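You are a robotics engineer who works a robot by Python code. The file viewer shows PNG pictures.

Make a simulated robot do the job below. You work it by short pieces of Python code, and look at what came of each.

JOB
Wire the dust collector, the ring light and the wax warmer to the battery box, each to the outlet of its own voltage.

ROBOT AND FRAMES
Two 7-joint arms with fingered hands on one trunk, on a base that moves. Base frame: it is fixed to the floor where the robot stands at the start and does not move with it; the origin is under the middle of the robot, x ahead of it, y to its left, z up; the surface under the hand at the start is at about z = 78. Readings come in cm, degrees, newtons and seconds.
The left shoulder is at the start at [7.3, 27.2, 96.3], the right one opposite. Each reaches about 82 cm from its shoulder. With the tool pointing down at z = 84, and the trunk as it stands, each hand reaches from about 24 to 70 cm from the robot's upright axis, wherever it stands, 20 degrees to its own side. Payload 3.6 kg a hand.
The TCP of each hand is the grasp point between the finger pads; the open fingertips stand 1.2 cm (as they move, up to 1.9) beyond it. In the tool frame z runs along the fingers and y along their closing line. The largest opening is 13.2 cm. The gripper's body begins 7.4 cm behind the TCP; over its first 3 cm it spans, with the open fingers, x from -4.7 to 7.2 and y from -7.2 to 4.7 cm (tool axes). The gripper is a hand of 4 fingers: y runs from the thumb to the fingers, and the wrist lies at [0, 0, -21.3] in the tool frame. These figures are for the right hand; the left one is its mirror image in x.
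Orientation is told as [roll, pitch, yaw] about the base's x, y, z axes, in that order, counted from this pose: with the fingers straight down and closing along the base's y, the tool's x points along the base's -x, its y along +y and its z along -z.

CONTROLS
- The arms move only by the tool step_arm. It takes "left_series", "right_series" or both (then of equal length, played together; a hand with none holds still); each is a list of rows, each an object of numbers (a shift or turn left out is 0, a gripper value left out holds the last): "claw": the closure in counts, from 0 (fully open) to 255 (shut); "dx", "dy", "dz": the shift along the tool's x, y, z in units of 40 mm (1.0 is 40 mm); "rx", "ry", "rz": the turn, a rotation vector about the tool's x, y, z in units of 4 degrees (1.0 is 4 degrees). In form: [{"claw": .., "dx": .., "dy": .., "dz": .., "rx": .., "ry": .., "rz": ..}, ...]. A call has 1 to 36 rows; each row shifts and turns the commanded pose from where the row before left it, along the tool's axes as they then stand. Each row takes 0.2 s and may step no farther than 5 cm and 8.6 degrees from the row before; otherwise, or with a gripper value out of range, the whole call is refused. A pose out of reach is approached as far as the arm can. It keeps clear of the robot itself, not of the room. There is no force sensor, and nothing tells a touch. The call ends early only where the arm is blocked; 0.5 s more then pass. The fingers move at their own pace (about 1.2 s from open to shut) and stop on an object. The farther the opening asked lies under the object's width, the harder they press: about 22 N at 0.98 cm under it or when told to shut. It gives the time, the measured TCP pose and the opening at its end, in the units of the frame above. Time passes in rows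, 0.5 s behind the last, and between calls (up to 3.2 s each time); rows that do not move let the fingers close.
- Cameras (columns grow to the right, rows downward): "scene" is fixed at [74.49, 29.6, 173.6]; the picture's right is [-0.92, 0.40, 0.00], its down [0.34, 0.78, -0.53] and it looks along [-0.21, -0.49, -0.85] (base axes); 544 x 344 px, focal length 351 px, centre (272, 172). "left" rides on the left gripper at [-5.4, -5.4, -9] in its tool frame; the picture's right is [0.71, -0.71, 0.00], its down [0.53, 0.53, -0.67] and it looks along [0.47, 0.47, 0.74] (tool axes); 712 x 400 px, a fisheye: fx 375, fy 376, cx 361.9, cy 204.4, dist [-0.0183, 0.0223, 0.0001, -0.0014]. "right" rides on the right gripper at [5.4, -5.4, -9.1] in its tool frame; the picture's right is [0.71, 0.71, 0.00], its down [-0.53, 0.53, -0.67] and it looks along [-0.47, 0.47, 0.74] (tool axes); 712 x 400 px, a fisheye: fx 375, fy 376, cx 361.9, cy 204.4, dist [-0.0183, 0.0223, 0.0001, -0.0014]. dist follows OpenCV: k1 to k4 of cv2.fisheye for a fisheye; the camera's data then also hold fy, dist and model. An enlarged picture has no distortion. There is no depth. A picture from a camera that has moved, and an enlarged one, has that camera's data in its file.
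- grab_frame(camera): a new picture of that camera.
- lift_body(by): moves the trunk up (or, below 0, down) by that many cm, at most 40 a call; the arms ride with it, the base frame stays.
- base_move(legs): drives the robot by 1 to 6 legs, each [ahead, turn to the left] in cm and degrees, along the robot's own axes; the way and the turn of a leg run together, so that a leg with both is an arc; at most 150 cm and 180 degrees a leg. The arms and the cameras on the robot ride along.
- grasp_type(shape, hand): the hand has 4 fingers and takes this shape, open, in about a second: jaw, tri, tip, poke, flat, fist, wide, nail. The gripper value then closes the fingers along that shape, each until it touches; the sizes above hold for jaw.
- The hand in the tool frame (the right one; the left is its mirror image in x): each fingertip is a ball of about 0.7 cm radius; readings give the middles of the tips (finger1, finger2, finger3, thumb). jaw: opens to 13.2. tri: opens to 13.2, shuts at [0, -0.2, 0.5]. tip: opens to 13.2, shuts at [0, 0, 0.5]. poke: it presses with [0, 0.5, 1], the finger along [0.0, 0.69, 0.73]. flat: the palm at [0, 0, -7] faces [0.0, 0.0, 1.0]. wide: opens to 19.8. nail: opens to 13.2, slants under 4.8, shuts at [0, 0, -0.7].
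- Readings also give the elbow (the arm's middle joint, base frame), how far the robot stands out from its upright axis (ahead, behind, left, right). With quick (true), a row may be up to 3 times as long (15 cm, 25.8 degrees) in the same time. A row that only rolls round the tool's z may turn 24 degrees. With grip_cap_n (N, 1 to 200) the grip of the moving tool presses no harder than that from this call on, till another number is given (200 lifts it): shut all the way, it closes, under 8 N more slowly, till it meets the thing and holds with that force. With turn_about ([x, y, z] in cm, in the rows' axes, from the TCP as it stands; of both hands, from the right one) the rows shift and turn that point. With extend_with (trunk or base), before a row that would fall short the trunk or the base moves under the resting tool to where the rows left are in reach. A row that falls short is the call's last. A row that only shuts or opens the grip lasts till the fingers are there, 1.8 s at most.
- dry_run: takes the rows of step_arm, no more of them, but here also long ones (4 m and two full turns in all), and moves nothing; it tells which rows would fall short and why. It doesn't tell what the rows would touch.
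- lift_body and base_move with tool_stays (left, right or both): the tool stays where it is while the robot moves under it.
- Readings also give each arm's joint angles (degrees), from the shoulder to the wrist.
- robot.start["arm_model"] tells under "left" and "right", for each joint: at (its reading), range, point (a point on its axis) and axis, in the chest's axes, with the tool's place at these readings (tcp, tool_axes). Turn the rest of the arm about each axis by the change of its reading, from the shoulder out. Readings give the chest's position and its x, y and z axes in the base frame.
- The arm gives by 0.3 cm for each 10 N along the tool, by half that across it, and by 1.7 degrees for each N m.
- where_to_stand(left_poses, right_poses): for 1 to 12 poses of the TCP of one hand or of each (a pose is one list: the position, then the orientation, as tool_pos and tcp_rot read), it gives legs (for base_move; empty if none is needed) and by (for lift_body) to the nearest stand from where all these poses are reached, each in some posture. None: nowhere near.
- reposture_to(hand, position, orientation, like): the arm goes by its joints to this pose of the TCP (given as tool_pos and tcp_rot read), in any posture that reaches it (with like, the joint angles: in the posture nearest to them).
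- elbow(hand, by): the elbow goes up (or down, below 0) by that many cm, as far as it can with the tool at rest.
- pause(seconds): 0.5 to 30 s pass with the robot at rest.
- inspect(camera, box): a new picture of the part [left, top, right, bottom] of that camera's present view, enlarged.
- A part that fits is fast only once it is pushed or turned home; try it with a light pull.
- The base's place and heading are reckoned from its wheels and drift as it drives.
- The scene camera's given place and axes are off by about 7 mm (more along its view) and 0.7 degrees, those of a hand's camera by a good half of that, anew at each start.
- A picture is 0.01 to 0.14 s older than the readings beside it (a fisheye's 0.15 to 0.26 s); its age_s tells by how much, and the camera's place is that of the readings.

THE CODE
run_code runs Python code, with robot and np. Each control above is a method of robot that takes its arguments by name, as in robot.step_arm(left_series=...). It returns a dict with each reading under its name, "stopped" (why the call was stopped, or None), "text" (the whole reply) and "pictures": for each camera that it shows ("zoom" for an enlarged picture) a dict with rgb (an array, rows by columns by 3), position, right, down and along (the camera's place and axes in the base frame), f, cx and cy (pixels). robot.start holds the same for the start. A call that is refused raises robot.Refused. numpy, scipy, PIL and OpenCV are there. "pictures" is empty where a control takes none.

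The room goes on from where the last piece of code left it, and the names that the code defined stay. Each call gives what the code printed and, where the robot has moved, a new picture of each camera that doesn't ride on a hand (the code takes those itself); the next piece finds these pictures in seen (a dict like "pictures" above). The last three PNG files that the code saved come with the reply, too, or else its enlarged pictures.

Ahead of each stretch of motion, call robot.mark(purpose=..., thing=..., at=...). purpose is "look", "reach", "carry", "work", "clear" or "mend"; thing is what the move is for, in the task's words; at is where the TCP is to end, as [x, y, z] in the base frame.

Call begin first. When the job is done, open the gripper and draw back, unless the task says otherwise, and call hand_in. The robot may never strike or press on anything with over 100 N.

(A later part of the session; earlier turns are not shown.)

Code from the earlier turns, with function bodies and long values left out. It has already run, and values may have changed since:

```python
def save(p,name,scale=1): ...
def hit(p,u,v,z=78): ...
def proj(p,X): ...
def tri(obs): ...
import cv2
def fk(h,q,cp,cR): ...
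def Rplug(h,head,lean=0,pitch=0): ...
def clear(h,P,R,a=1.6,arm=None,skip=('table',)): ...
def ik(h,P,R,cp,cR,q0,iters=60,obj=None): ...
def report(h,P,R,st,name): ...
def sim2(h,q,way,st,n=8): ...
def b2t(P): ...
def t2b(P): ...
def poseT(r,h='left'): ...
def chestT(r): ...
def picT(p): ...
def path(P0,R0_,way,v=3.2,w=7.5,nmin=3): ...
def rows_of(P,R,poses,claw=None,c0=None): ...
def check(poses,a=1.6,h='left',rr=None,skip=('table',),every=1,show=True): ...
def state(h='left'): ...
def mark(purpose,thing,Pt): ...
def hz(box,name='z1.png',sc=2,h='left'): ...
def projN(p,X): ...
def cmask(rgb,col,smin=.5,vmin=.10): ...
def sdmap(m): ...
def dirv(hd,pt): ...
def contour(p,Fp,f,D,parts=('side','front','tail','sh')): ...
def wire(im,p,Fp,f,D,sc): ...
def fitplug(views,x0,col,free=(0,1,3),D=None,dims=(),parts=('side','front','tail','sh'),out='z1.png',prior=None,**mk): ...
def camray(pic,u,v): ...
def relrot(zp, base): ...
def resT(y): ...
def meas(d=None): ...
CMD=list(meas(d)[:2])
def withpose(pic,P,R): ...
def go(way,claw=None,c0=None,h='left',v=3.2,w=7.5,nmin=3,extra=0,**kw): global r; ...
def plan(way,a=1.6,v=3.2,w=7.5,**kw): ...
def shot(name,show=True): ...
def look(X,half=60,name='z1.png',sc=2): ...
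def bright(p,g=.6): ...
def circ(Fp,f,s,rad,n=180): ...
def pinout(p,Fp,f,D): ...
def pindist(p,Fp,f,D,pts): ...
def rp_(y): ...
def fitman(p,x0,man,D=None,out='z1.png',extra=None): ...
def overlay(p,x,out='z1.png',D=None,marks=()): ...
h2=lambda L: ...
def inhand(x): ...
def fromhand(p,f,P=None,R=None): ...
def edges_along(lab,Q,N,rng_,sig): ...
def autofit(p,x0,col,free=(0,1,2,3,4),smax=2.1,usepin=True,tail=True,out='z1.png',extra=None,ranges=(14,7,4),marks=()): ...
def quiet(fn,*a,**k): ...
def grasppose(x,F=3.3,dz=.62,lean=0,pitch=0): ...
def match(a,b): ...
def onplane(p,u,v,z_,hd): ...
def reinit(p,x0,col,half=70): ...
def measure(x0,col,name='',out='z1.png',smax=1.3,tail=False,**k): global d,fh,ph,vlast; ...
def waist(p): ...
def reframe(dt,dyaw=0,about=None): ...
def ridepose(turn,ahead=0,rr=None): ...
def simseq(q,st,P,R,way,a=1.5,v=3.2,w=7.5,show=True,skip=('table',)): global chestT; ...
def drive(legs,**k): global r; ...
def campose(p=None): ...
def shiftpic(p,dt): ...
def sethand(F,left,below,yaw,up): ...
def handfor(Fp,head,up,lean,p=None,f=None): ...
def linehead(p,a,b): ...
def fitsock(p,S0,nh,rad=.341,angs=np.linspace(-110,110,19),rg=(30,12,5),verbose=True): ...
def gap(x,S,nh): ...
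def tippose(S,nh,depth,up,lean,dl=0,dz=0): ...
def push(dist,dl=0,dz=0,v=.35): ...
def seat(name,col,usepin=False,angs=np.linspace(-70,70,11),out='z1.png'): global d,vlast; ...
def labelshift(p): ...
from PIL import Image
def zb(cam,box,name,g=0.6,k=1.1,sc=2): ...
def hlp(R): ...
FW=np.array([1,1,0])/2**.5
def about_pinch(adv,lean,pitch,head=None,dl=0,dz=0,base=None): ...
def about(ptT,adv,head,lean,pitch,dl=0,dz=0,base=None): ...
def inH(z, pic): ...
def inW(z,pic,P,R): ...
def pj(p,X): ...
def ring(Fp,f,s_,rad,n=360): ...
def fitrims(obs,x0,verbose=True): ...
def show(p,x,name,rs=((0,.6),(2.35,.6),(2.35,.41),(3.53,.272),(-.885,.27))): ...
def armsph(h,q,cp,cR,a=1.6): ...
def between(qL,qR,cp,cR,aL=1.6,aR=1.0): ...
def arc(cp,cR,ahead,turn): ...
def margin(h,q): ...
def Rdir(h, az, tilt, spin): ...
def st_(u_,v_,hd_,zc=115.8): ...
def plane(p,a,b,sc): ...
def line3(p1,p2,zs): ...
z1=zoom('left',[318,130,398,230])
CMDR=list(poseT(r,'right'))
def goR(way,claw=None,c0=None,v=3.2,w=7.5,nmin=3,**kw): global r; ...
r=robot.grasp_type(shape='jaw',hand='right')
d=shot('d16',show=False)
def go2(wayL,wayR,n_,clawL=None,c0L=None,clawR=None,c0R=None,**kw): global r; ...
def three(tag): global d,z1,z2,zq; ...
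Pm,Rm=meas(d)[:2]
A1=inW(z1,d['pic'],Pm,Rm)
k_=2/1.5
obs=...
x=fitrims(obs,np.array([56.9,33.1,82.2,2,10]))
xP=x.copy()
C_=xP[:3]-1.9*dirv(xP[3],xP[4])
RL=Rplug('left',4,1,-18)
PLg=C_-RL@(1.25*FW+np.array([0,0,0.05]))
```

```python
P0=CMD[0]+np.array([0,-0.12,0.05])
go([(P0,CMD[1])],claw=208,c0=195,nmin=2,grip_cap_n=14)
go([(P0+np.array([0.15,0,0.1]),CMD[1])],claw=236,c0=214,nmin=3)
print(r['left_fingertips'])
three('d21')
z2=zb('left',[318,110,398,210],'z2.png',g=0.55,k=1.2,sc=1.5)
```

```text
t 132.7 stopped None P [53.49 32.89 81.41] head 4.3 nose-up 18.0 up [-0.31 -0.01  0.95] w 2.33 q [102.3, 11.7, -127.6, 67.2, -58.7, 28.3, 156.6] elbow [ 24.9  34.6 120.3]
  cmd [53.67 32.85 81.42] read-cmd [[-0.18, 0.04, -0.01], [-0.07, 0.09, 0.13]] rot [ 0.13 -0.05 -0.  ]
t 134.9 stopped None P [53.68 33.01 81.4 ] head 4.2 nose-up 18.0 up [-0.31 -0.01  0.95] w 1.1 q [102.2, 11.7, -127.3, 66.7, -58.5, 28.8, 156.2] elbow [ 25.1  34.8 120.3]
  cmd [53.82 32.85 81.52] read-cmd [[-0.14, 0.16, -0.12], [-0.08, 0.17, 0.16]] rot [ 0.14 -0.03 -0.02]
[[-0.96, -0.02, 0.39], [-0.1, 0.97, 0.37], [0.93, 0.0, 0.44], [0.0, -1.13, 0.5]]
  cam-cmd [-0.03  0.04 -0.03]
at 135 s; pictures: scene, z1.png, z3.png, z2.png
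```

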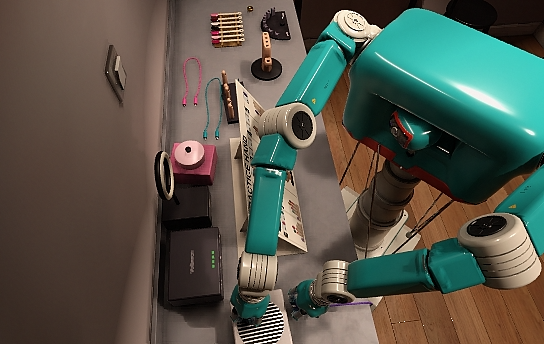

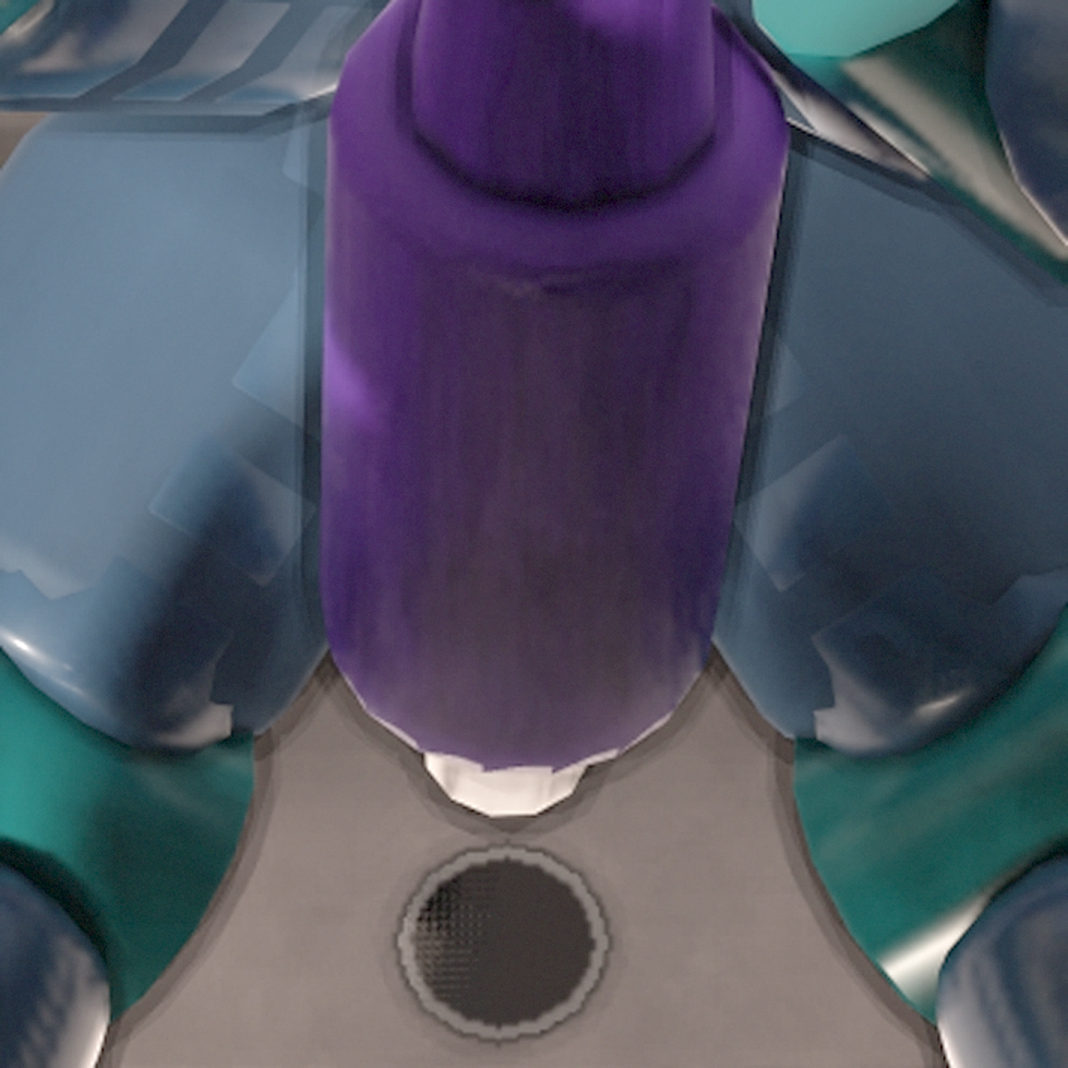

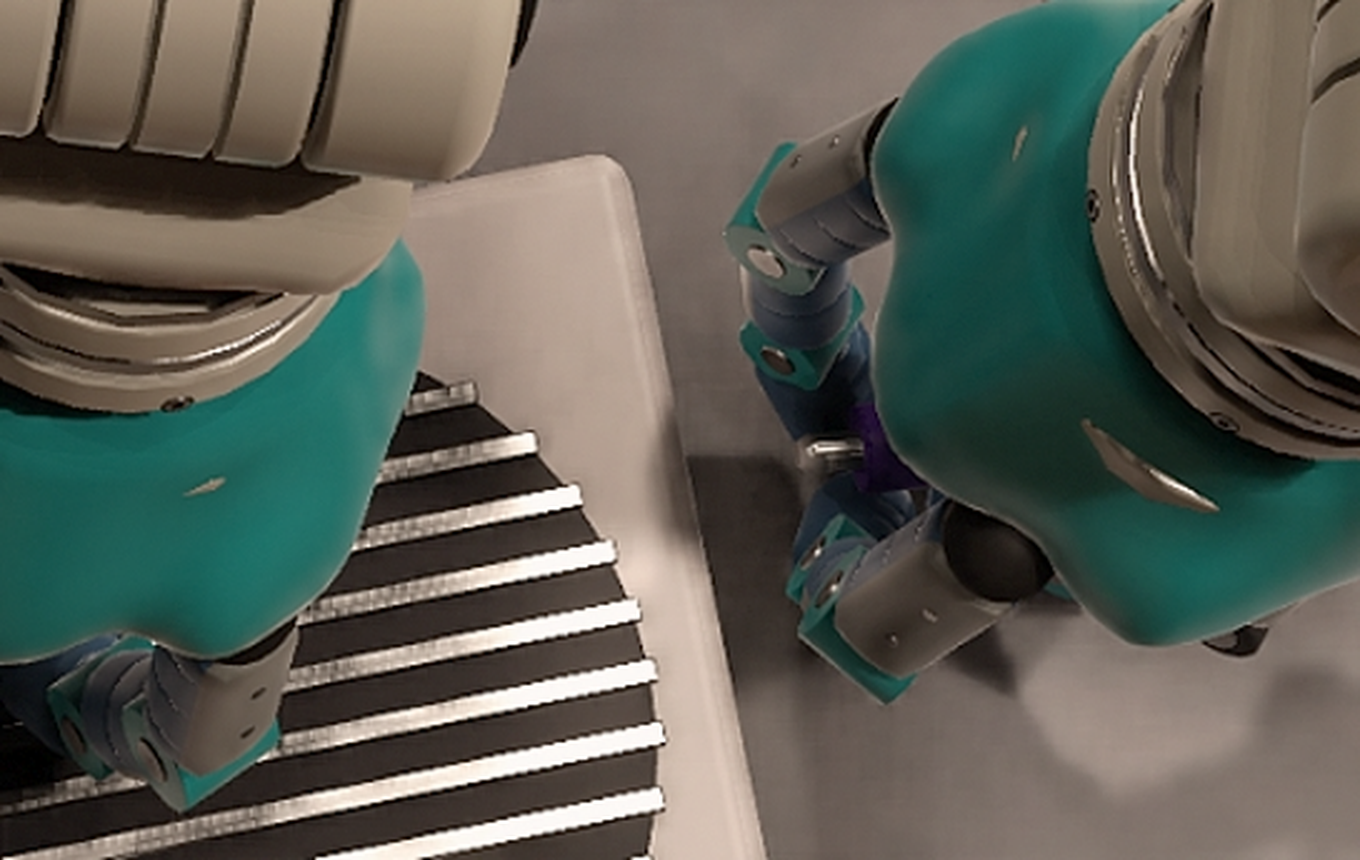

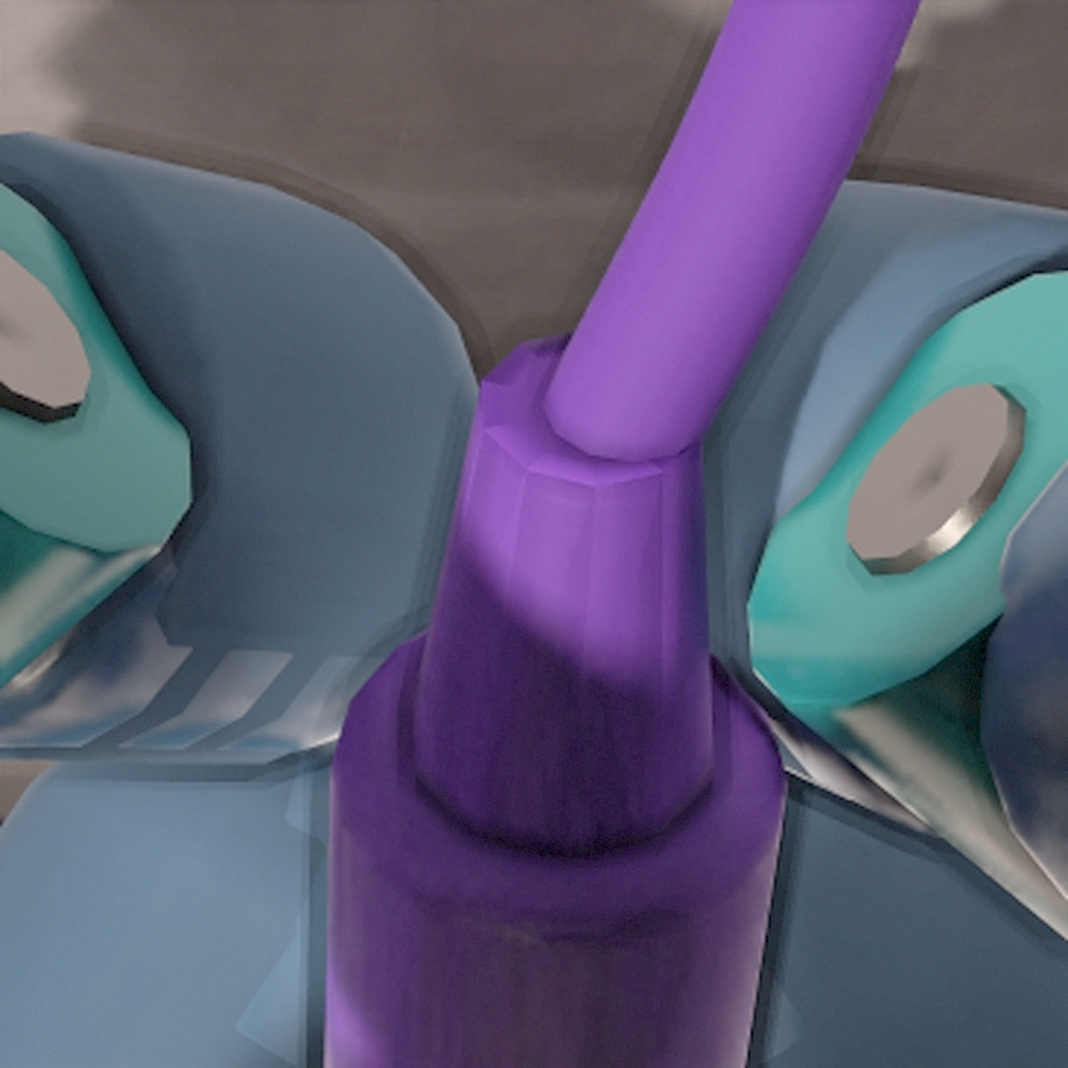

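```python
cp,cR=chestT(r); qL=np.array(r['left_joint angles']); qR=np.array(r['right_joint angles'])
print(cp, fk('right',qR,cp,cR)[2][:2], fk('left',qL,cp,cR)[2][:2])
def track2(h,q,C,way,c_,v=3.2,w=7.5):
    qs=[];em=0
    for P_,R_ in path(C[0],C[1],way,v,w):
        q,e=ik(h,P_,R_,*c_,q); qs.append(q); em=max(em,e)
    return np.array(qs),em
for dz in (0,-10):
  c_=(cp+np.array([0,0,dz]),cR)
  for zp in (60,66,71):
    for az,tilt in [(60,30),(60,45),(70,45),(70,60)]:
        Rr=Rdir('right',az,tilt,az)
        way=[(np.array([62,30,106]),CMDR[1]),(np.array([42,16,103]),Rdir('right',az,25,az)),(np.array([29,22,85]),Rr),(np.array([34.3,34,zp])-6*Rr[:,2],Rr),(np.array([34.3,34,zp]),Rr)]
        q0,_=ik('right',*CMDR,*c_,qR)
        qs,em=track2('right',q0,CMDR,way,c_)
        o=fk('right',qs[-1],*c_)
        print(dz,zp,az,tilt,round(em,2),qs[-1].round(),'elbow',o[2][3].round(),clear('right',*way[-1],2.5,(o[2],o[3]),skip=())[0], round(min(margin('right',q) for q in qs)))
zc_=zb('scene',[290,280,400,344],'z1.png',g=0.8,k=1.0,sc=2.5)
```

```text
[ 14.94  -4.39 115.93] [[ 31.22 -18.47 116.02]
 [ 36.97 -21.47 118.08]] [[  1.36  12.34 116.02]
 [ -1.42  18.12 118.29]]
0 60 60 30 15.1 [  48.  -23. -107.    2.   49.  -30.   17.] elbow [36.  0. 95.] (1.8, 'table', 'palm') 0
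0 60 60 45 10.49 [  44.  -23. -107.   16.    4.  -39.   58.] elbow [36. -1. 94.] (2.5, 'table', 'fore') 0
0 60 70 45 1.06 [  54.  -23. -129.   28.   18.  -35.   66.] elbow [37.  1. 96.] (0.8, 'table', 'fore') 0
0 60 70 60 11.55 [  34.  -23. -126.    2.  -27.  -31.   91.] elbow [34. -4. 91.] (1.3, 'table', 'fore') 0
0 66 60 30 2.45 [  80.  -23. -131.   46.   65.  -40.   58.] elbow [ 39.   7. 105.] (-0.9, 'table', 'palm') 0
0 66 60 45 3.06 [  73.  -23. -132.   49.   35.  -51.   79.] elbow [ 39.   6. 102.] (0.2, 'table', 'palm') 0
0 66 70 45 0.81 [  80.  -23. -141.   56.   32.  -43.   87.] elbow [ 39.   7. 105.] (-0.7, 'table', 'palm') 0
0 66 70 60 0.87 [  69.  -23. -142.   51.   11.  -56.   96.] elbow [ 39.   5. 100.] (0.6, 'table', 'palm') 0
0 71 60 30 2.32 [  97.  -23. -135.   59.   74.  -36.   68.] elbow [ 38.   9. 112.] (-2.5, 'table', 'fing') 0
0 71 60 45 2.89 [  91.  -23. -134.   64.   44.  -51.   88.] elbow [ 39.   9. 109.] (-2.1, 'table', 'fing') 0
0 71 70 45 0.72 [  96.  -23. -140.   69.   37.  -43.   96.] elbow [ 39.   9. 111.] (-2.4, 'table', 'fing') 0
0 71 70 60 0.98 [  85.  -23. -141.   67.   19.  -61.  102.] elbow [ 39.   8. 107.] (-2.0, 'table', 'fing') 0
-10 60 60 30 9.3 [  94.  -23. -135.   57.   72.  -37.   66.] elbow [ 39.   9. 101.] (1.8, 'table', 'palm') 0
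-10 60 60 45 15.79 [  87.  -23. -134.   61.   43.  -51.   87.] elbow [39.  8. 98.] (2.1, 'table', 'fore') 0
-10 60 70 45 8.28 [  93.  -23. -140.   66.   36.  -43.   94.] elbow [ 39.   9. 100.] (0.7, 'table', 'fore') 0
-10 60 70 60 9.2 [  82.  -23. -142.   64.   18.  -60.  101.] elbow [40.  7. 95.] (-0.5, 'table', 'fore') 0
-10 66 60 30 15.51 [ 137.  -23. -147.   74.   17.    2.  172.] elbow [ 32.   8. 117.] (-0.9, 'table', 'palm') 0
-10 66 60 45 15.61 [ 106.  -23. -133.   74.   51.  -48.   95.] elbow [ 37.  10. 106.] (0.2, 'table', 'palm') 0
-10 66 70 45 8.14 [ 110.  -23. -138.   78.   40.  -41.  103.] elbow [ 37.  10. 107.] (-0.7, 'table', 'palm') 0
-10 66 70 60 8.64 [  99.  -23. -138.   78.   25.  -62.  107.] elbow [ 38.   9. 103.] (0.6, 'table', 'palm') 0
-10 71 60 30 12.43 [ 145.  -23. -147.   79.   15.    4.  172.] elbow [ 29.   7. 119.] (-2.5, 'table', 'fing') 0
-10 71 60 45 15.22 [ 122.  -23. -132.   82.   58.  -43.  101.] elbow [ 35.  10. 112.] (-2.1, 'table', 'fing') 0
-10 71 70 45 8.16 [ 125.  -23. -136.   86.   43.  -36.  110.] elbow [ 34.  10. 113.] (-2.4, 'table', 'fing') 0
-10 71 70 60 9.23 [ 114.  -23. -136.   87.   30.  -60.  113.] elbow [ 36.  10. 109.] (-2.0, 'table', 'fing') 0
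at 135 s; pictures: z1.png
```

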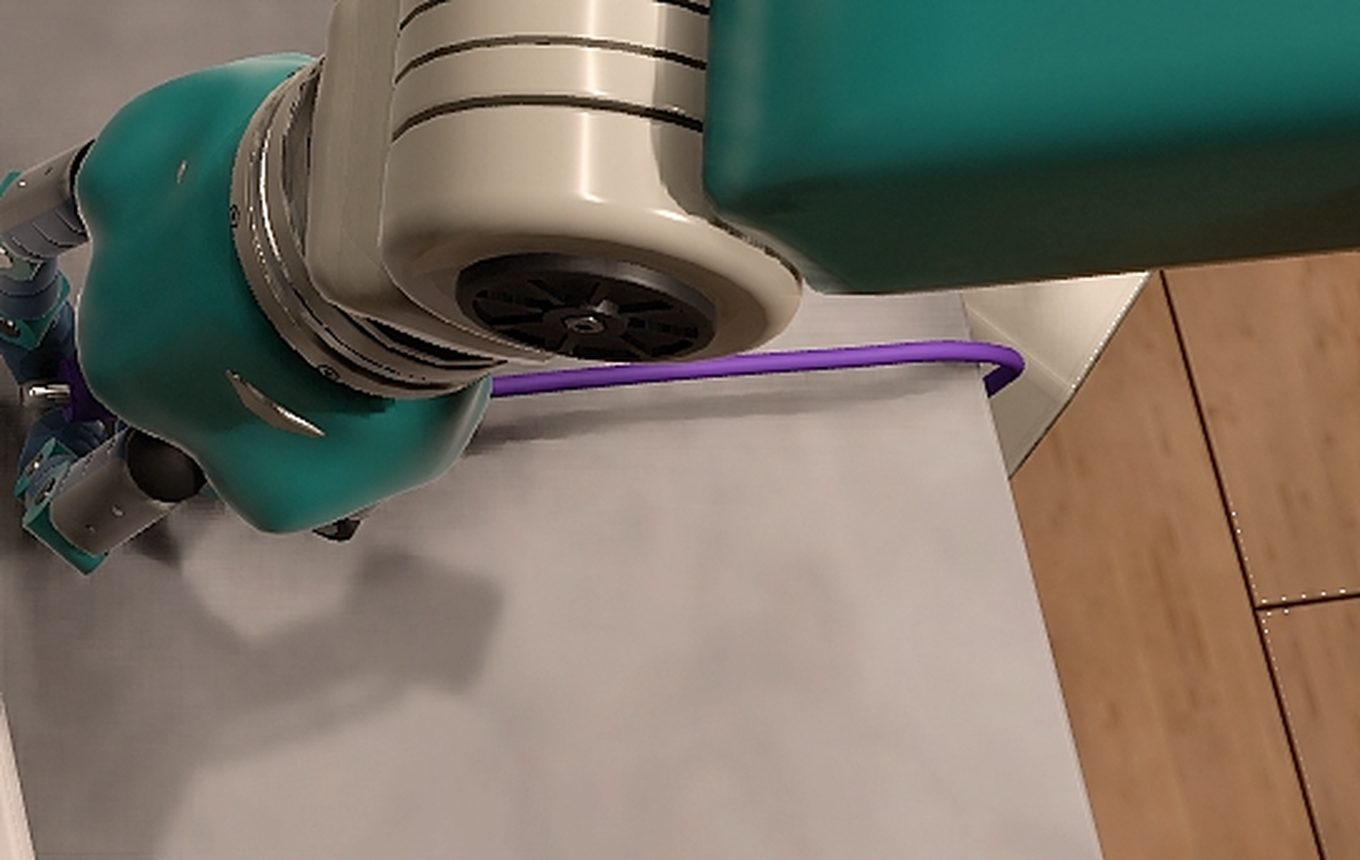

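```python
zt=picT(zc_)
for (a_,b_),zz_ in [((975,350),79.1),((900,352),79.4),((800,362),80),((600,378),81),((500,385),81.5),((990,395),78.9),((1100,860),78.9),((1015,365),78.3)]:
    print((a_,b_),hit(zt,a_/2.5,b_/2.5,zz_))
c_=(cp,cR)
for pl_ in (-18,-3):
  qL2,_=ik('left',CMD[0]+np.array([0,0,0]),Rplug('left',4,1,pl_),*c_,qL)
  for up_ in (38,40):
    for az,tilt,spin in [(90,20,0),(90,30,0),(70,25,0),(90,20,90),(90,30,90),(70,30,90),(70,20,90),(60,35,90),(90,40,90),(90,30,180)]:
        Rr=Rdir('right',az,tilt,spin); Pp_=np.array([up_,33,80.0])-0.5*Rr[:,2]
        way=[(np.array([62,28,108]),CMDR[1]),(np.array([46,14,106]),Rdir('right',az,15,(spin+75)/2)),(Pp_-10*Rr[:,2],Rr),(Pp_,Rr)]
        qs,em=track2('right',qR,CMDR,way,c_)
        o=fk('right',qs[-1],*c_)
        print(pl_,up_,az,tilt,spin,'err',round(em,2),qs[-1].round(),clear('right',*way[-1],2.0,(o[2],o[3]),skip=())[0],'betw',round(between(qL2,qs[-1],*c_,aL=1.0,aR=2.0),1))
```

```text
(975, 350) [34.81 33.96 79.1 ]
(900, 352) [36.47 33.88 79.4 ]
(800, 362) [38.74 33.96 80.  ]
(600, 378) [43.14 34.   81.  ]
(500, 385) [45.29 34.   81.5 ]
(990, 395) [34.67 34.84 78.9 ]
(1100, 860) [34.73 43.67 78.9 ]
(1015, 365) [33.82 34.2  78.3 ]
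-18 38 90 20 0 err 6.58 [ 130.  -23. -147.   78.   58.   13.  172.] (-0.1, 'table', 'fing') betw 4.1
-18 38 90 30 0 err 0.01 [ 118.   -8. -137.   86.   40.  -14.  170.] (-0.3, 'table', 'fing') betw -0.1
-18 38 70 25 0 err 5.78 [ 136.  -23. -147.   80.   65.    5.  172.] (-0.4, 'table', 'fing') betw 2.9
-18 38 90 20 90 err 0.01 [ 120.  -11. -140.   77.  -46.   11.  171.] (-0.1, 'table', 'fing') betw -0.6
-18 38 90 30 90 err 1.04 [ 126.  -18. -147.   85.  -17.  -10.  153.] (-0.3, 'table', 'fing') betw 0.5
-18 38 70 30 90 err 3.86 [ 133.  -23. -147.   83.   35.   -6.  110.] (-0.5, 'table', 'fing') betw 0.7
-18 38 70 20 90 err 0.01 [ 125.  -19. -144.   76.  -38.   13.  171.] (-0.2, 'table', 'fing') betw 0.5
-18 38 60 35 90 err 6.19 [ 128.  -23. -141.   83.   67.  -23.   69.] (-0.7, 'table', 'fing') betw 1.7
-18 38 90 40 90 err 0.3 [ 124.  -17. -147.   91.   -3.  -26.  136.] (-0.5, 'table', 'fing') betw 0.6
-18 38 90 30 180 err 0.01 [ 108.    1. -126.   86. -125.   24.  142.] (-0.3, 'table', 'fing') betw -0.1
-18 40 90 20 0 err 7.34 [ 128.  -21. -147.   78.   55.   13.  172.] (-0.1, 'table', 'fing') betw 2.9
-18 40 90 30 0 err 0.01 [ 116.   -5. -138.   86.   38.  -12.  171.] (-0.3, 'table', 'fing') betw -1.2
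-18 40 70 25 0 err 5.83 [ 133.  -23. -147.   80.   62.    4.  172.] (-0.4, 'table', 'fing') betw 2.7
-18 40 90 20 90 err 0.01 [ 118.   -8. -139.   77.  -49.   12.  171.] (-0.1, 'table', 'fing') betw -2.2
-18 40 90 30 90 err 1.08 [ 123.  -14. -147.   85.  -15.  -10.  146.] (-0.3, 'table', 'fing') betw -1.0
-18 40 70 30 90 err 3.15 [ 131.  -23. -147.   83.   27.   -6.  115.] (-0.5, 'table', 'fing') betw 1.1
-18 40 70 20 90 err 0.01 [ 123.  -16. -145.   76.  -41.   13.  171.] (-0.2, 'table', 'fing') betw -1.3
-18 40 60 35 90 err 4.39 [ 128.  -23. -145.   84.   63.  -19.   74.] (-0.7, 'table', 'fing') betw 0.0
-18 40 90 40 90 err 0.3 [ 121.  -13. -147.   91.   -4.  -26.  133.] (-0.5, 'table', 'fing') betw -0.2
-18 40 90 30 180 err 0.01 [ 107.    3. -126.   86. -125.   23.  138.] (-0.3, 'table', 'fing') betw -1.2
-3 38 90 20 0 err 6.58 [ 130.  -23. -147.   78.   58.   13.  172.] (-0.1, 'table', 'fing') betw 3.6
-3 38 90 30 0 err 0.01 [ 118.   -8. -137.   86.   40.  -14.  170.] (-0.3, 'table', 'fing') betw 2.3
-3 38 70 25 0 err 5.78 [ 136.  -23. -147.   80.   65.    5.  172.] (-0.4, 'table', 'fing') betw 2.4
-3 38 90 20 90 err 0.01 [ 120.  -11. -140.   77.  -46.   11.  171.] (-0.1, 'table', 'fing') betw 1.6
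-3 38 90 30 90 err 1.04 [ 126.  -18. -147.   85.  -17.  -10.  153.] (-0.3, 'table', 'fing') betw 2.8
-3 38 70 30 90 err 3.86 [ 133.  -23. -147.   83.   35.   -6.  110.] (-0.5, 'table', 'fing') betw 2.8
-3 38 70 20 90 err 0.01 [ 125.  -19. -144.   76.  -38.   13.  171.] (-0.2, 'table', 'fing') betw 2.7
-3 38 60 35 90 err 6.19 [ 128.  -23. -141.   83.   67.  -23.   69.] (-0.7, 'table', 'fing') betw 4.9
-3 38 90 40 90 err 0.3 [ 124.  -17. -147.   91.   -3.  -26.  136.] (-0.5, 'table', 'fing') betw 3.3
-3 38 90 30 180 err 0.01 [ 108.    1. -126.   86. -125.   24.  142.] (-0.3, 'table', 'fing') betw 2.0
-3 40 90 20 0 err 7.34 [ 128.  -21. -147.   78.   55.   13.  172.] (-0.1, 'table', 'fing') betw 3.4
-3 40 90 30 0 err 0.01 [ 116.   -5. -138.   86.   38.  -12.  171.] (-0.3, 'table', 'fing') betw 0.7
-3 40 70 25 0 err 5.83 [ 133.  -23. -147.   80.   62.    4.  172.] (-0.4, 'table', 'fing') betw 3.6
-3 40 90 20 90 err 0.01 [ 118.   -8. -139.   77.  -49.   12.  171.] (-0.1, 'table', 'fing') betw -0.2
-3 40 90 30 90 err 1.08 [ 123.  -14. -147.   85.  -15.  -10.  146.] (-0.3, 'table', 'fing') betw 1.1
-3 40 70 30 90 err 3.15 [ 131.  -23. -147.   83.   27.   -6.  115.] (-0.5, 'table', 'fing') betw 3.5
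-3 40 70 20 90 err 0.01 [ 123.  -16. -145.   76.  -41.   13.  171.] (-0.2, 'table', 'fing') betw 0.7
-3 40 60 35 90 err 4.39 [ 128.  -23. -145.   84.   63.  -19.   74.] (-0.7, 'table', 'fing') betw 3.1
-3 40 90 40 90 err 0.3 [ 121.  -13. -147.   91.   -4.  -26.  133.] (-0.5, 'table', 'fing') betw 2.0
-3 40 90 30 180 err 0.01 [ 107.    3. -126.   86. -125.   23.  138.] (-0.3, 'table', 'fing') betw 0.7
at 135 s; pictures: none, as the robot has not moved
```

```python
def between2(qL,qR,cp,cR,aL=1.0,aR=2.0):
    A=armsph('left',qL,cp,cR,aL);B=armsph('right',qR,cp,cR,aR)
    D=(np.linalg.norm(A[:,None,:3]-B[None,:,:3],axis=2)-A[:,None,3]-B[None,:,3]); i,j=np.unravel_index(D.argmin(),D.shape)
    nm=lambda k:'fing' if k<36 else 'palm' if k<43 else 'cam' if k<45 else 'fore%d'%(k-45) if k<54 else 'upper'
    return round(float(D.min()),1),nm(i),nm(j)
for up_ in (36.8,):
    for az,tilt,spin in [(70,20,90),(70,25,90),(80,20,90),(80,25,90),(80,30,90),(90,25,90),(90,35,90),(100,35,90),(100,45,90),(90,30,180),(80,30,180),(70,30,180),(90,40,180)]:
        Rr=Rdir('right',az,tilt,spin); Pp_=np.array([up_,33.9,80.2])-0.5*Rr[:,2]
        way=[(np.array([63,28,108]),CMDR[1]),(np.array([47,16,104]),Rdir('right',az,15,(spin+75)/2)),(Pp_+np.array([0,-5,8]),Rr),(Pp_,Rr)]
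        qs,em=track2('right',qR,CMDR,way,c_)
        o=fk('right',qs[-1],*c_)
        print(up_,az,tilt,spin,'err',round(em,2),qs[-1].round(),clear('right',*way[-1],2.0,(o[2],o[3]),skip=())[0],between2(qL,qs[-1],*c_),'path',min(between2(qL,q,*c_) for q in qs[4:]))
Pm,Rm=meas(d)[:2]
A1=inW(z1,d['pic'],Pm,Rm); A2=inW(z2,d['pic'],Pm,Rm)
obs=[(A1,0,0.6,k_*np.array([(328,650),(345,685),(365,710),(420,750),(485,769),(552,770),(618,753),(672,715),(708,662)])),
     (A2,2.35,0.41,k_*np.array([(415,775),(450,825),(520,852),(600,850),(680,818),(712,780)])),
     (A2,3.53,0.272,k_*np.array([(480,385),(520,345),(485,428),(530,470),(597,485),(660,473),(698,445)]))]
x=fitrims(obs,np.array([54.6,32.9,82.9,2,15]))
for s_ in (0,2.35,3.53):
    t_=(x[:3]-s_*dirv(x[3],x[4])-Pm)@Rm; print(s_,t_@FW,t_[2])
```

```text
36.8 70 20 90 err 0.01 [ 125.  -20. -143.   73.  -36.   15.  170.] (-0.0, 'table', 'fing') (1.6, 'cam', 'palm') path (1.2, 'cam', 'fing')
36.8 70 25 90 err 2.23 [ 131.  -23. -147.   77.  -29.    6.  172.] (-0.2, 'table', 'fing') (1.8, 'cam', 'palm') path (1.1, 'cam', 'fing')
36.8 80 20 90 err 0.01 [ 123.  -17. -142.   74.  -39.   13.  170.] (0.0, 'table', 'fing') (1.0, 'cam', 'palm') path (0.9, 'cam', 'fing')
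36.8 80 25 90 err 0.02 [ 129.  -22. -147.   79.  -32.    3.  171.] (-0.1, 'table', 'fing') (1.2, 'cam', 'palm') path (0.8, 'cam', 'fing')
36.8 80 30 90 err 1.47 [ 131.  -23. -147.   82.    3.   -6.  140.] (-0.2, 'table', 'fing') (1.7, 'cam', 'palm') path (0.5, 'cam', 'fing')
36.8 90 25 90 err 0.01 [ 125.  -17. -145.   79.  -37.    2.  171.] (-0.0, 'table', 'fing') (0.4, 'cam', 'palm') path (0.4, 'cam', 'palm')
36.8 90 35 90 err 0.59 [ 127.  -20. -147.   86.   -7.  -16.  144.] (-0.2, 'table', 'fing') (1.1, 'cam', 'palm') path (0.8, 'cam', 'fing')
36.8 100 35 90 err 0.14 [ 123.  -15. -147.   86.  -26.  -17.  159.] (-0.4, 'table', 'fing') (0.0, 'cam', 'palm') path (0.0, 'cam', 'palm')
36.8 100 45 90 err 0.05 [ 119.  -14. -147.   90.  -17.  -32.  146.] (-0.6, 'table', 'fing') (0.8, 'cam', 'fing') path (0.0, 'cam', 'fing')
36.8 90 30 180 err 0.01 [ 110.   -2. -127.   84. -122.   22.  141.] (-0.1, 'table', 'fing') (0.6, 'cam', 'palm') path (0.4, 'cam', 'fing')
36.8 80 30 180 err 0.01 [ 113.   -6. -128.   83. -118.   26.  141.] (-0.2, 'table', 'fing') (1.1, 'cam', 'cam') path (0.8, 'cam', 'fing')
36.8 70 30 180 err 0.01 [ 115.  -10. -128.   81. -111.   30.  137.] (-0.3, 'table', 'fing') (1.0, 'cam', 'cam') path (1.0, 'cam', 'cam')
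36.8 90 40 180 err 0.01 [ 104.    2. -124.   90. -152.   33.  162.] (-0.3, 'table', 'fing') (1.1, 'cam', 'fing') path (0.4, 'cam', 'fing')
[54.88 33.07 82.32  0.66  8.47] [0. 0. 0. 1. 1. 2. 0. 0. 4. 1. 8. 1. 7. 4. 1. 1. 2. 1. 0. 1. 0. 4.]
0 1.3410201516956486 -0.4054557258054578
2.35 -0.97166164677449 -0.7980959029052986
3.53 -2.132923145580776 -0.9952513960873479
at 135 s; pictures: none, as the robot has not moved
```

```python
tailT=-2.1*FW+np.array([0,0,-1.0])
wL=about(tailT,0,4,1,-4)
qL2,_=ik('left',*wL,*c_,qL); print(wL[0],qL2)
for az,tilt,spin in [(90,25,270),(80,25,270),(70,25,270),(70,20,90),(60,20,270),(80,32,270)]:
    Rr=Rdir('right',az,tilt,spin); Pp_=np.array([37.2,33.9,80.4])-0.5*Rr[:,2]
    way=[(CMDR[0]+np.array([0,0,6]),CMDR[1]),(np.array([64,31,108]),CMDR[1]),(np.array([55,17,114]),Rdir('right',60,15,75+(spin-75)*.33)),(np.array([41,16,102]),Rdir('right',az,20,75+(spin-75)*.8)),(Pp_+np.array([0,-4,7]),Rr),(Pp_,Rr)]
    qs,em=track2('right',qR,CMDR,way,c_,w=12)
    o=fk('right',qs[-1],*c_)
    print(az,tilt,spin,'err',round(em,2),qs[-1].round(),'min|j6|',abs(qs[:,5]).min().round(),between2(qL2,qs[-1],*c_),'path',min(between2(qL2,q,*c_) for q in qs[2:]))
    check(path(*CMDR,way,3.2,12)[3:],a=2.0,h='right')
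```

```text
[53.68 32.83 80.97] [  95.07    4.01 -120.16   43.6   -51.29   54.75  141.55]
90 25 270 err 0.01 [ 102.    3. -116.   81. -106.   32.   24.] min|j6| 32.0 (1.9, 'cam', 'palm') path (-0.2, 'fore4', 'cam')
rows 41 ikerr 0.01 limit margin 14 q [ 102.    3. -116.   81. -106.   32.   24.] elbow [ 50.   7. 119.] [(3.7, ('poster', 'cam'), 1), (6.2, ('dust', 'fing'), 0), (7.2, ('poster', 'fing'), 11), (8.2, ('poster', 'fore'), 0), (8.7, ('bat', 'fing'), 0)]
80 25 270 err 0.01 [ 104.   -0. -117.   80. -107.   36.   27.] min|j6| 36.0 (2.6, 'cam', 'palm') path (-0.2, 'fore4', 'cam')
rows 41 ikerr 0.01 limit margin 14 q [ 104.   -0. -117.   80. -107.   36.   27.] elbow [ 48.   8. 120.] [(3.7, ('poster', 'cam'), 1), (6.2, ('dust', 'fing'), 0), (7.2, ('poster', 'fing'), 11), (8.2, ('poster', 'fore'), 0), (8.7, ('bat', 'fing'), 0)]
70 25 270 err 0.01 [ 105.   -3. -117.   78. -105.   40.   27.] min|j6| 40.0 (3.3, 'cam', 'palm') path (-0.0, 'fore4', 'cam')
rows 41 ikerr 0.01 limit margin 14 q [ 105.   -3. -117.   78. -105.   40.   27.] elbow [ 47.   8. 120.] [(3.7, ('poster', 'cam'), 1), (6.2, ('dust', 'fing'), 0), (7.2, ('poster', 'fing'), 11), (8.3, ('poster', 'fore'), 0), (8.7, ('bat', 'fing'), 0)]
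70 20 90 err 0.01 [ 125.  -20. -143.   73.  -36.   15.  169.] min|j6| 3.0 (2.4, 'fore5', 'fore1') path (1.6, 'fore5', 'fore0')
rows 27 ikerr 0.56 limit margin 0 q [ 125.  -20. -143.   73.  -36.   15.  169.] elbow [ 36.   9. 124.] [(3.7, ('poster', 'cam'), 0), (6.9, ('poster', 'fing'), 7), (9.2, ('dust', 'fing'), 0), (9.4, ('poster', 'palm'), 0), (10.8, ('poster', 'fore'), 0)]
60 20 270 err 0.01 [ 103.   -4. -114.   72.  -94.   46.   14.] min|j6| 46.0 (2.4, 'fore4', 'fore1') path (-0.5, 'fore4', 'cam')
rows 41 ikerr 0.01 limit margin 16 q [ 103.   -4. -114.   72.  -94.   46.   14.] elbow [ 46.   8. 119.] [(3.7, ('poster', 'cam'), 1), (6.2, ('dust', 'fing'), 0), (7.2, ('poster', 'fing'), 11), (8.3, ('poster', 'fore'), 0), (8.7, ('bat', 'fing'), 0)]
80 32 270 err 0.01 [ 104.    0. -119.   85. -126.   36.   46.] min|j6| 36.0 (3.0, 'cam', 'palm') path (0.4, 'fore4', 'cam')
rows 41 ikerr 0.01 limit margin 13 q [ 104.    0. -119.   85. -126.   36.   46.] elbow [ 49.   8. 120.] [(3.7, ('poster', 'cam'), 1), (6.2, ('dust', 'fing'), 0), (7.2, ('poster', 'fing'), 11), (8.2, ('poster', 'fore'), 0), (8.7, ('bat', 'fing'), 0)]
at 135 s; pictures: none, as the robot has not moved
```

```python
az,tilt,spin=75,28,270
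Rr=Rdir('right',az,tilt,spin); Pp_=np.array([37.2,33.9,80.4])-0.5*Rr[:,2]
way1=[(CMDR[0]+np.array([0,0,6]),CMDR[1]),(np.array([64.5,31,108]),CMDR[1])]
way2=[(np.array([55,15,112]),Rdir('right',60,15,150)),(np.array([41,13,96]),Rdir('right',az,24,245)),(Pp_+np.array([0,-9,6]),Rr)]
way3=[(Pp_+np.array([0,-1.8,3.8]),Rr)]
qs,em=track2('right',qR,CMDR,way1+way2+way3,c_,w=12)
print(em,[between2(qL2,q,*c_)[0] for q in qs])
check(path(*CMDR,way1+way2+way3,3.2,12)[3:],a=2.5,h='right')
ps=path(*way1[-1],way2,3.2,12); rows=rows_of(*way1[-1],ps)
print(len(rows),max(np.linalg.norm([q.get('rx',0),q.get('ry',0),q.get('rz',0)])*4 for q in rows))
```

```text
0.00498317367208718 [4.6, 4.8, 5.1, 5.0, 5.0, 5.4, 5.3, 5.6, 6.4, 7.2, 7.4, 7.6, 7.5, 7.8, 8.7, 10.2, 11.8, 12.9, 13.7, 14.0, 13.9, 13.7, 13.4, 13.2, 13.3, 13.0, 12.5, 12.2, 12.3, 12.5, 11.5, 10.9, 10.1, 9.0, 7.7, 6.5, 5.7, 5.4, 5.3, 3.8, 2.8, 2.5, 2.6]
rows 40 ikerr 0.0 limit margin 5 q [ 115.    1. -120.   91. -112.   35.   42.] elbow [ 47.   8. 125.] [(3.7, ('poster', 'cam'), 1), (5.5, ('poster', 'fing'), 12), (6.1, ('dust', 'fing'), 0), (8.3, ('poster', 'fore'), 0), (8.4, ('bat', 'fing'), 0)]
29 8.339432255592873
at 135 s; pictures: none, as the robot has not moved
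```

```python
mark('mend','purple cord (hold it so that it cannot slide off)',way3[-1][0])
go2([wL],way1,8)
goR(way2,claw=175,c0=245,w=12)
pa=robot.grab_frame(camera='right')['pictures']['right']; save(pa,'z1.png',1.5)
goR(way3,v=2.5)
pb=robot.grab_frame(camera='right')['pictures']['right']; save(pb,'z2.png',1.5)
d=shot('d22',show=False); save(d['v'],'l.png',1.5)
```

```text
left t 138.0 None P [53.62 32.88 81.01] -cmd [-0.06  0.04  0.04] q [96.1, 4.5, -120.7, 45.1, -50.7, 54.2, 142.2] w 1.07
right t 138.0 None P [ 64.53  31.1  108.29] -cmd [0.03 0.1  0.29] q [121.6, 27.6, -119.2, 58.4, -47.9, 65.3, 145.1] w 0.52
R t 144.3 None P [37.11 24.7  86.92] -cmd [-0.02  0.03  0.08] q [118.1, 9.5, -117.9, 111.6, -125.3, 42.2, 57.4] w 4.11
R t 146.1 None P [37.1  31.88 84.75] -cmd [-0.04  0.01  0.11] q [107.6, 5.3, -112.3, 91.6, -115.5, 43.8, 36.0] w 4.11
  cam-cmd [-0.05  0.12  0.07]
at 146 s; pictures: scene, z1.png, z2.png, l.png
```

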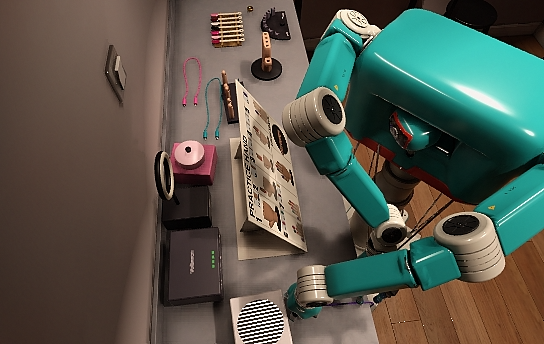

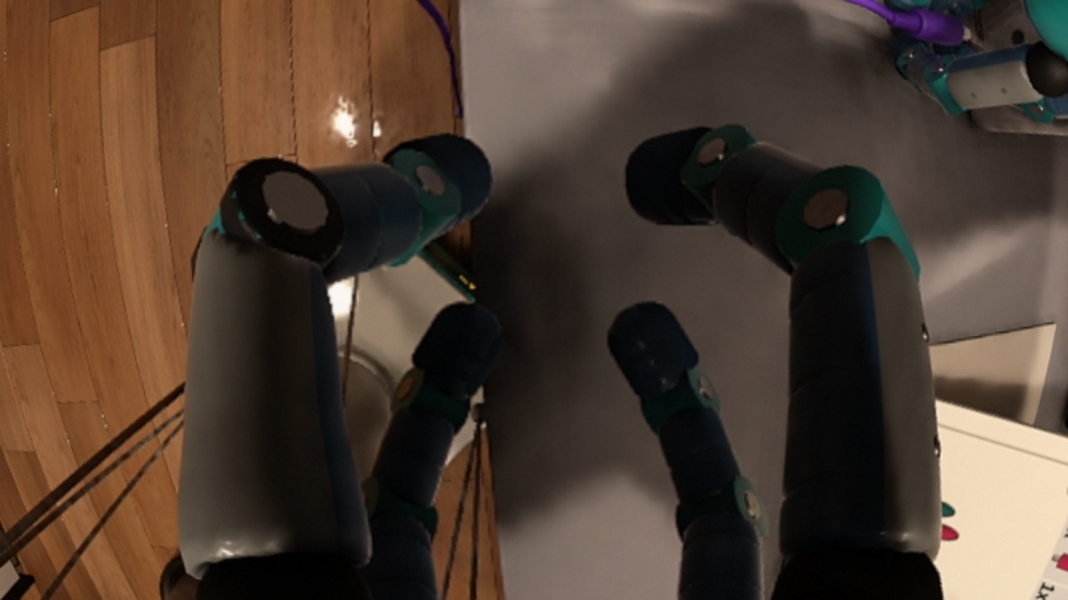

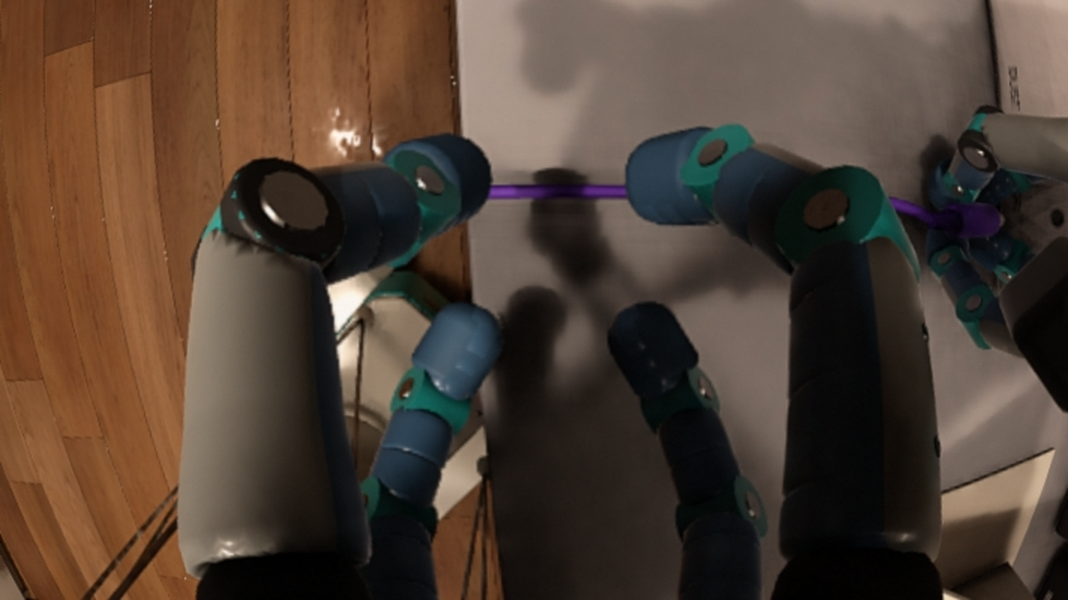

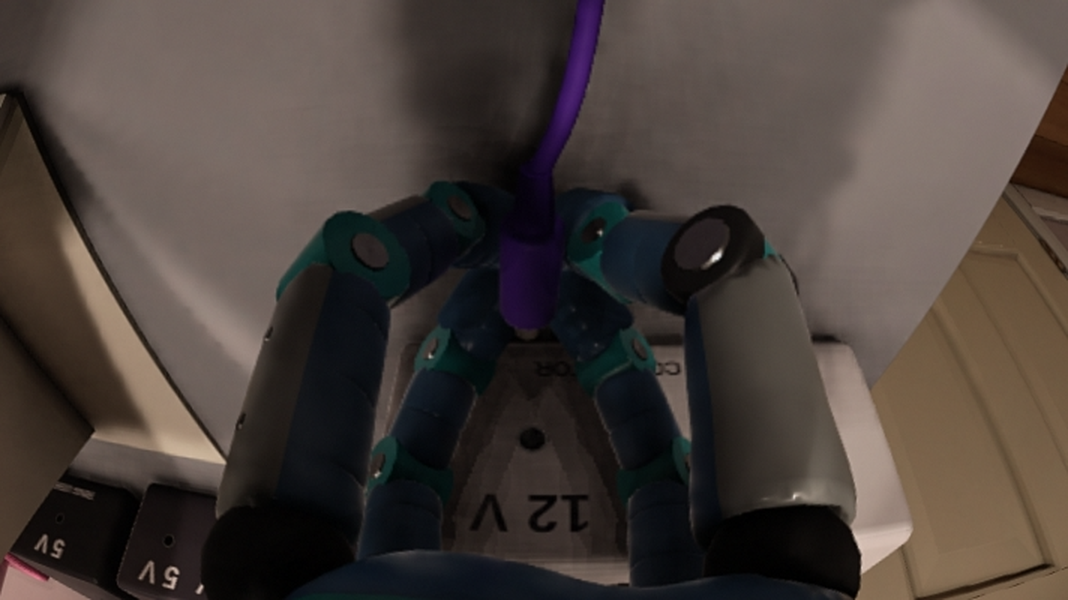

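```python
zr=zb('right',[325,90,425,190],'z1.png',g=0.55,k=1.2,sc=1.5)
zl=zb('left',[0,300,150,400],'z2.png',g=0.5,k=1.3,sc=1.5)
PR,RR=poseT(r,'right')
pbT=picT(pb)
im=cv2.resize(np.clip((pb['rgb']/255.)**.6*255*1.1,0,255).astype(np.uint8),None,fx=2,fy=2,interpolation=cv2.INTER_CUBIC)
for t_ in r['right_fingertips']:
    X_=PR+RR@np.array(t_); uv=np.ravel(proj(pbT,X_)); dist=np.linalg.norm(X_-pbT['position'])
    cv2.circle(im,tuple(np.round(uv*2).astype(int)),int(0.7/dist*750),(255,255,0),1)
Image.fromarray(im).save('z3.png')
for z_ in (79.1,79.5,80,80.5,81): print(z_,hit(pbT,560/1.5,191/1.5,z_))
paT=picT(pa)
print('plug both',tri([(paT,935/1.5,27/1.5),(pbT,975/1.5,218/1.5)]))
for z_ in (20,25,30,35): print(z_,hit(paT,459/1.5,112/1.5,z_))
print(hit(pbT,462/1.5,100/1.5,78.9),hit(pbT,490/1.5,500/1.5,78.9))
```

```text
79.1 [38.58 33.78 79.1 ]
79.5 [38.52 33.8  79.5 ]
80 [38.44 33.83 80.  ]
80.5 [38.36 33.86 80.5 ]
81 [38.28 33.89 81.  ]
plug both (array([53.47, 33.18, 82.08]), [0.02, 0.02])
20 [34.27 34.66 20.  ]
25 [34.37 34.19 25.  ]
30 [34.47 33.72 30.  ]
35 [34.56 33.25 35.  ]
[35.7  36.74 78.9 ] [35.73 22.95 78.9 ]
at 146 s; pictures: z1.png, z2.png, z3.png
```

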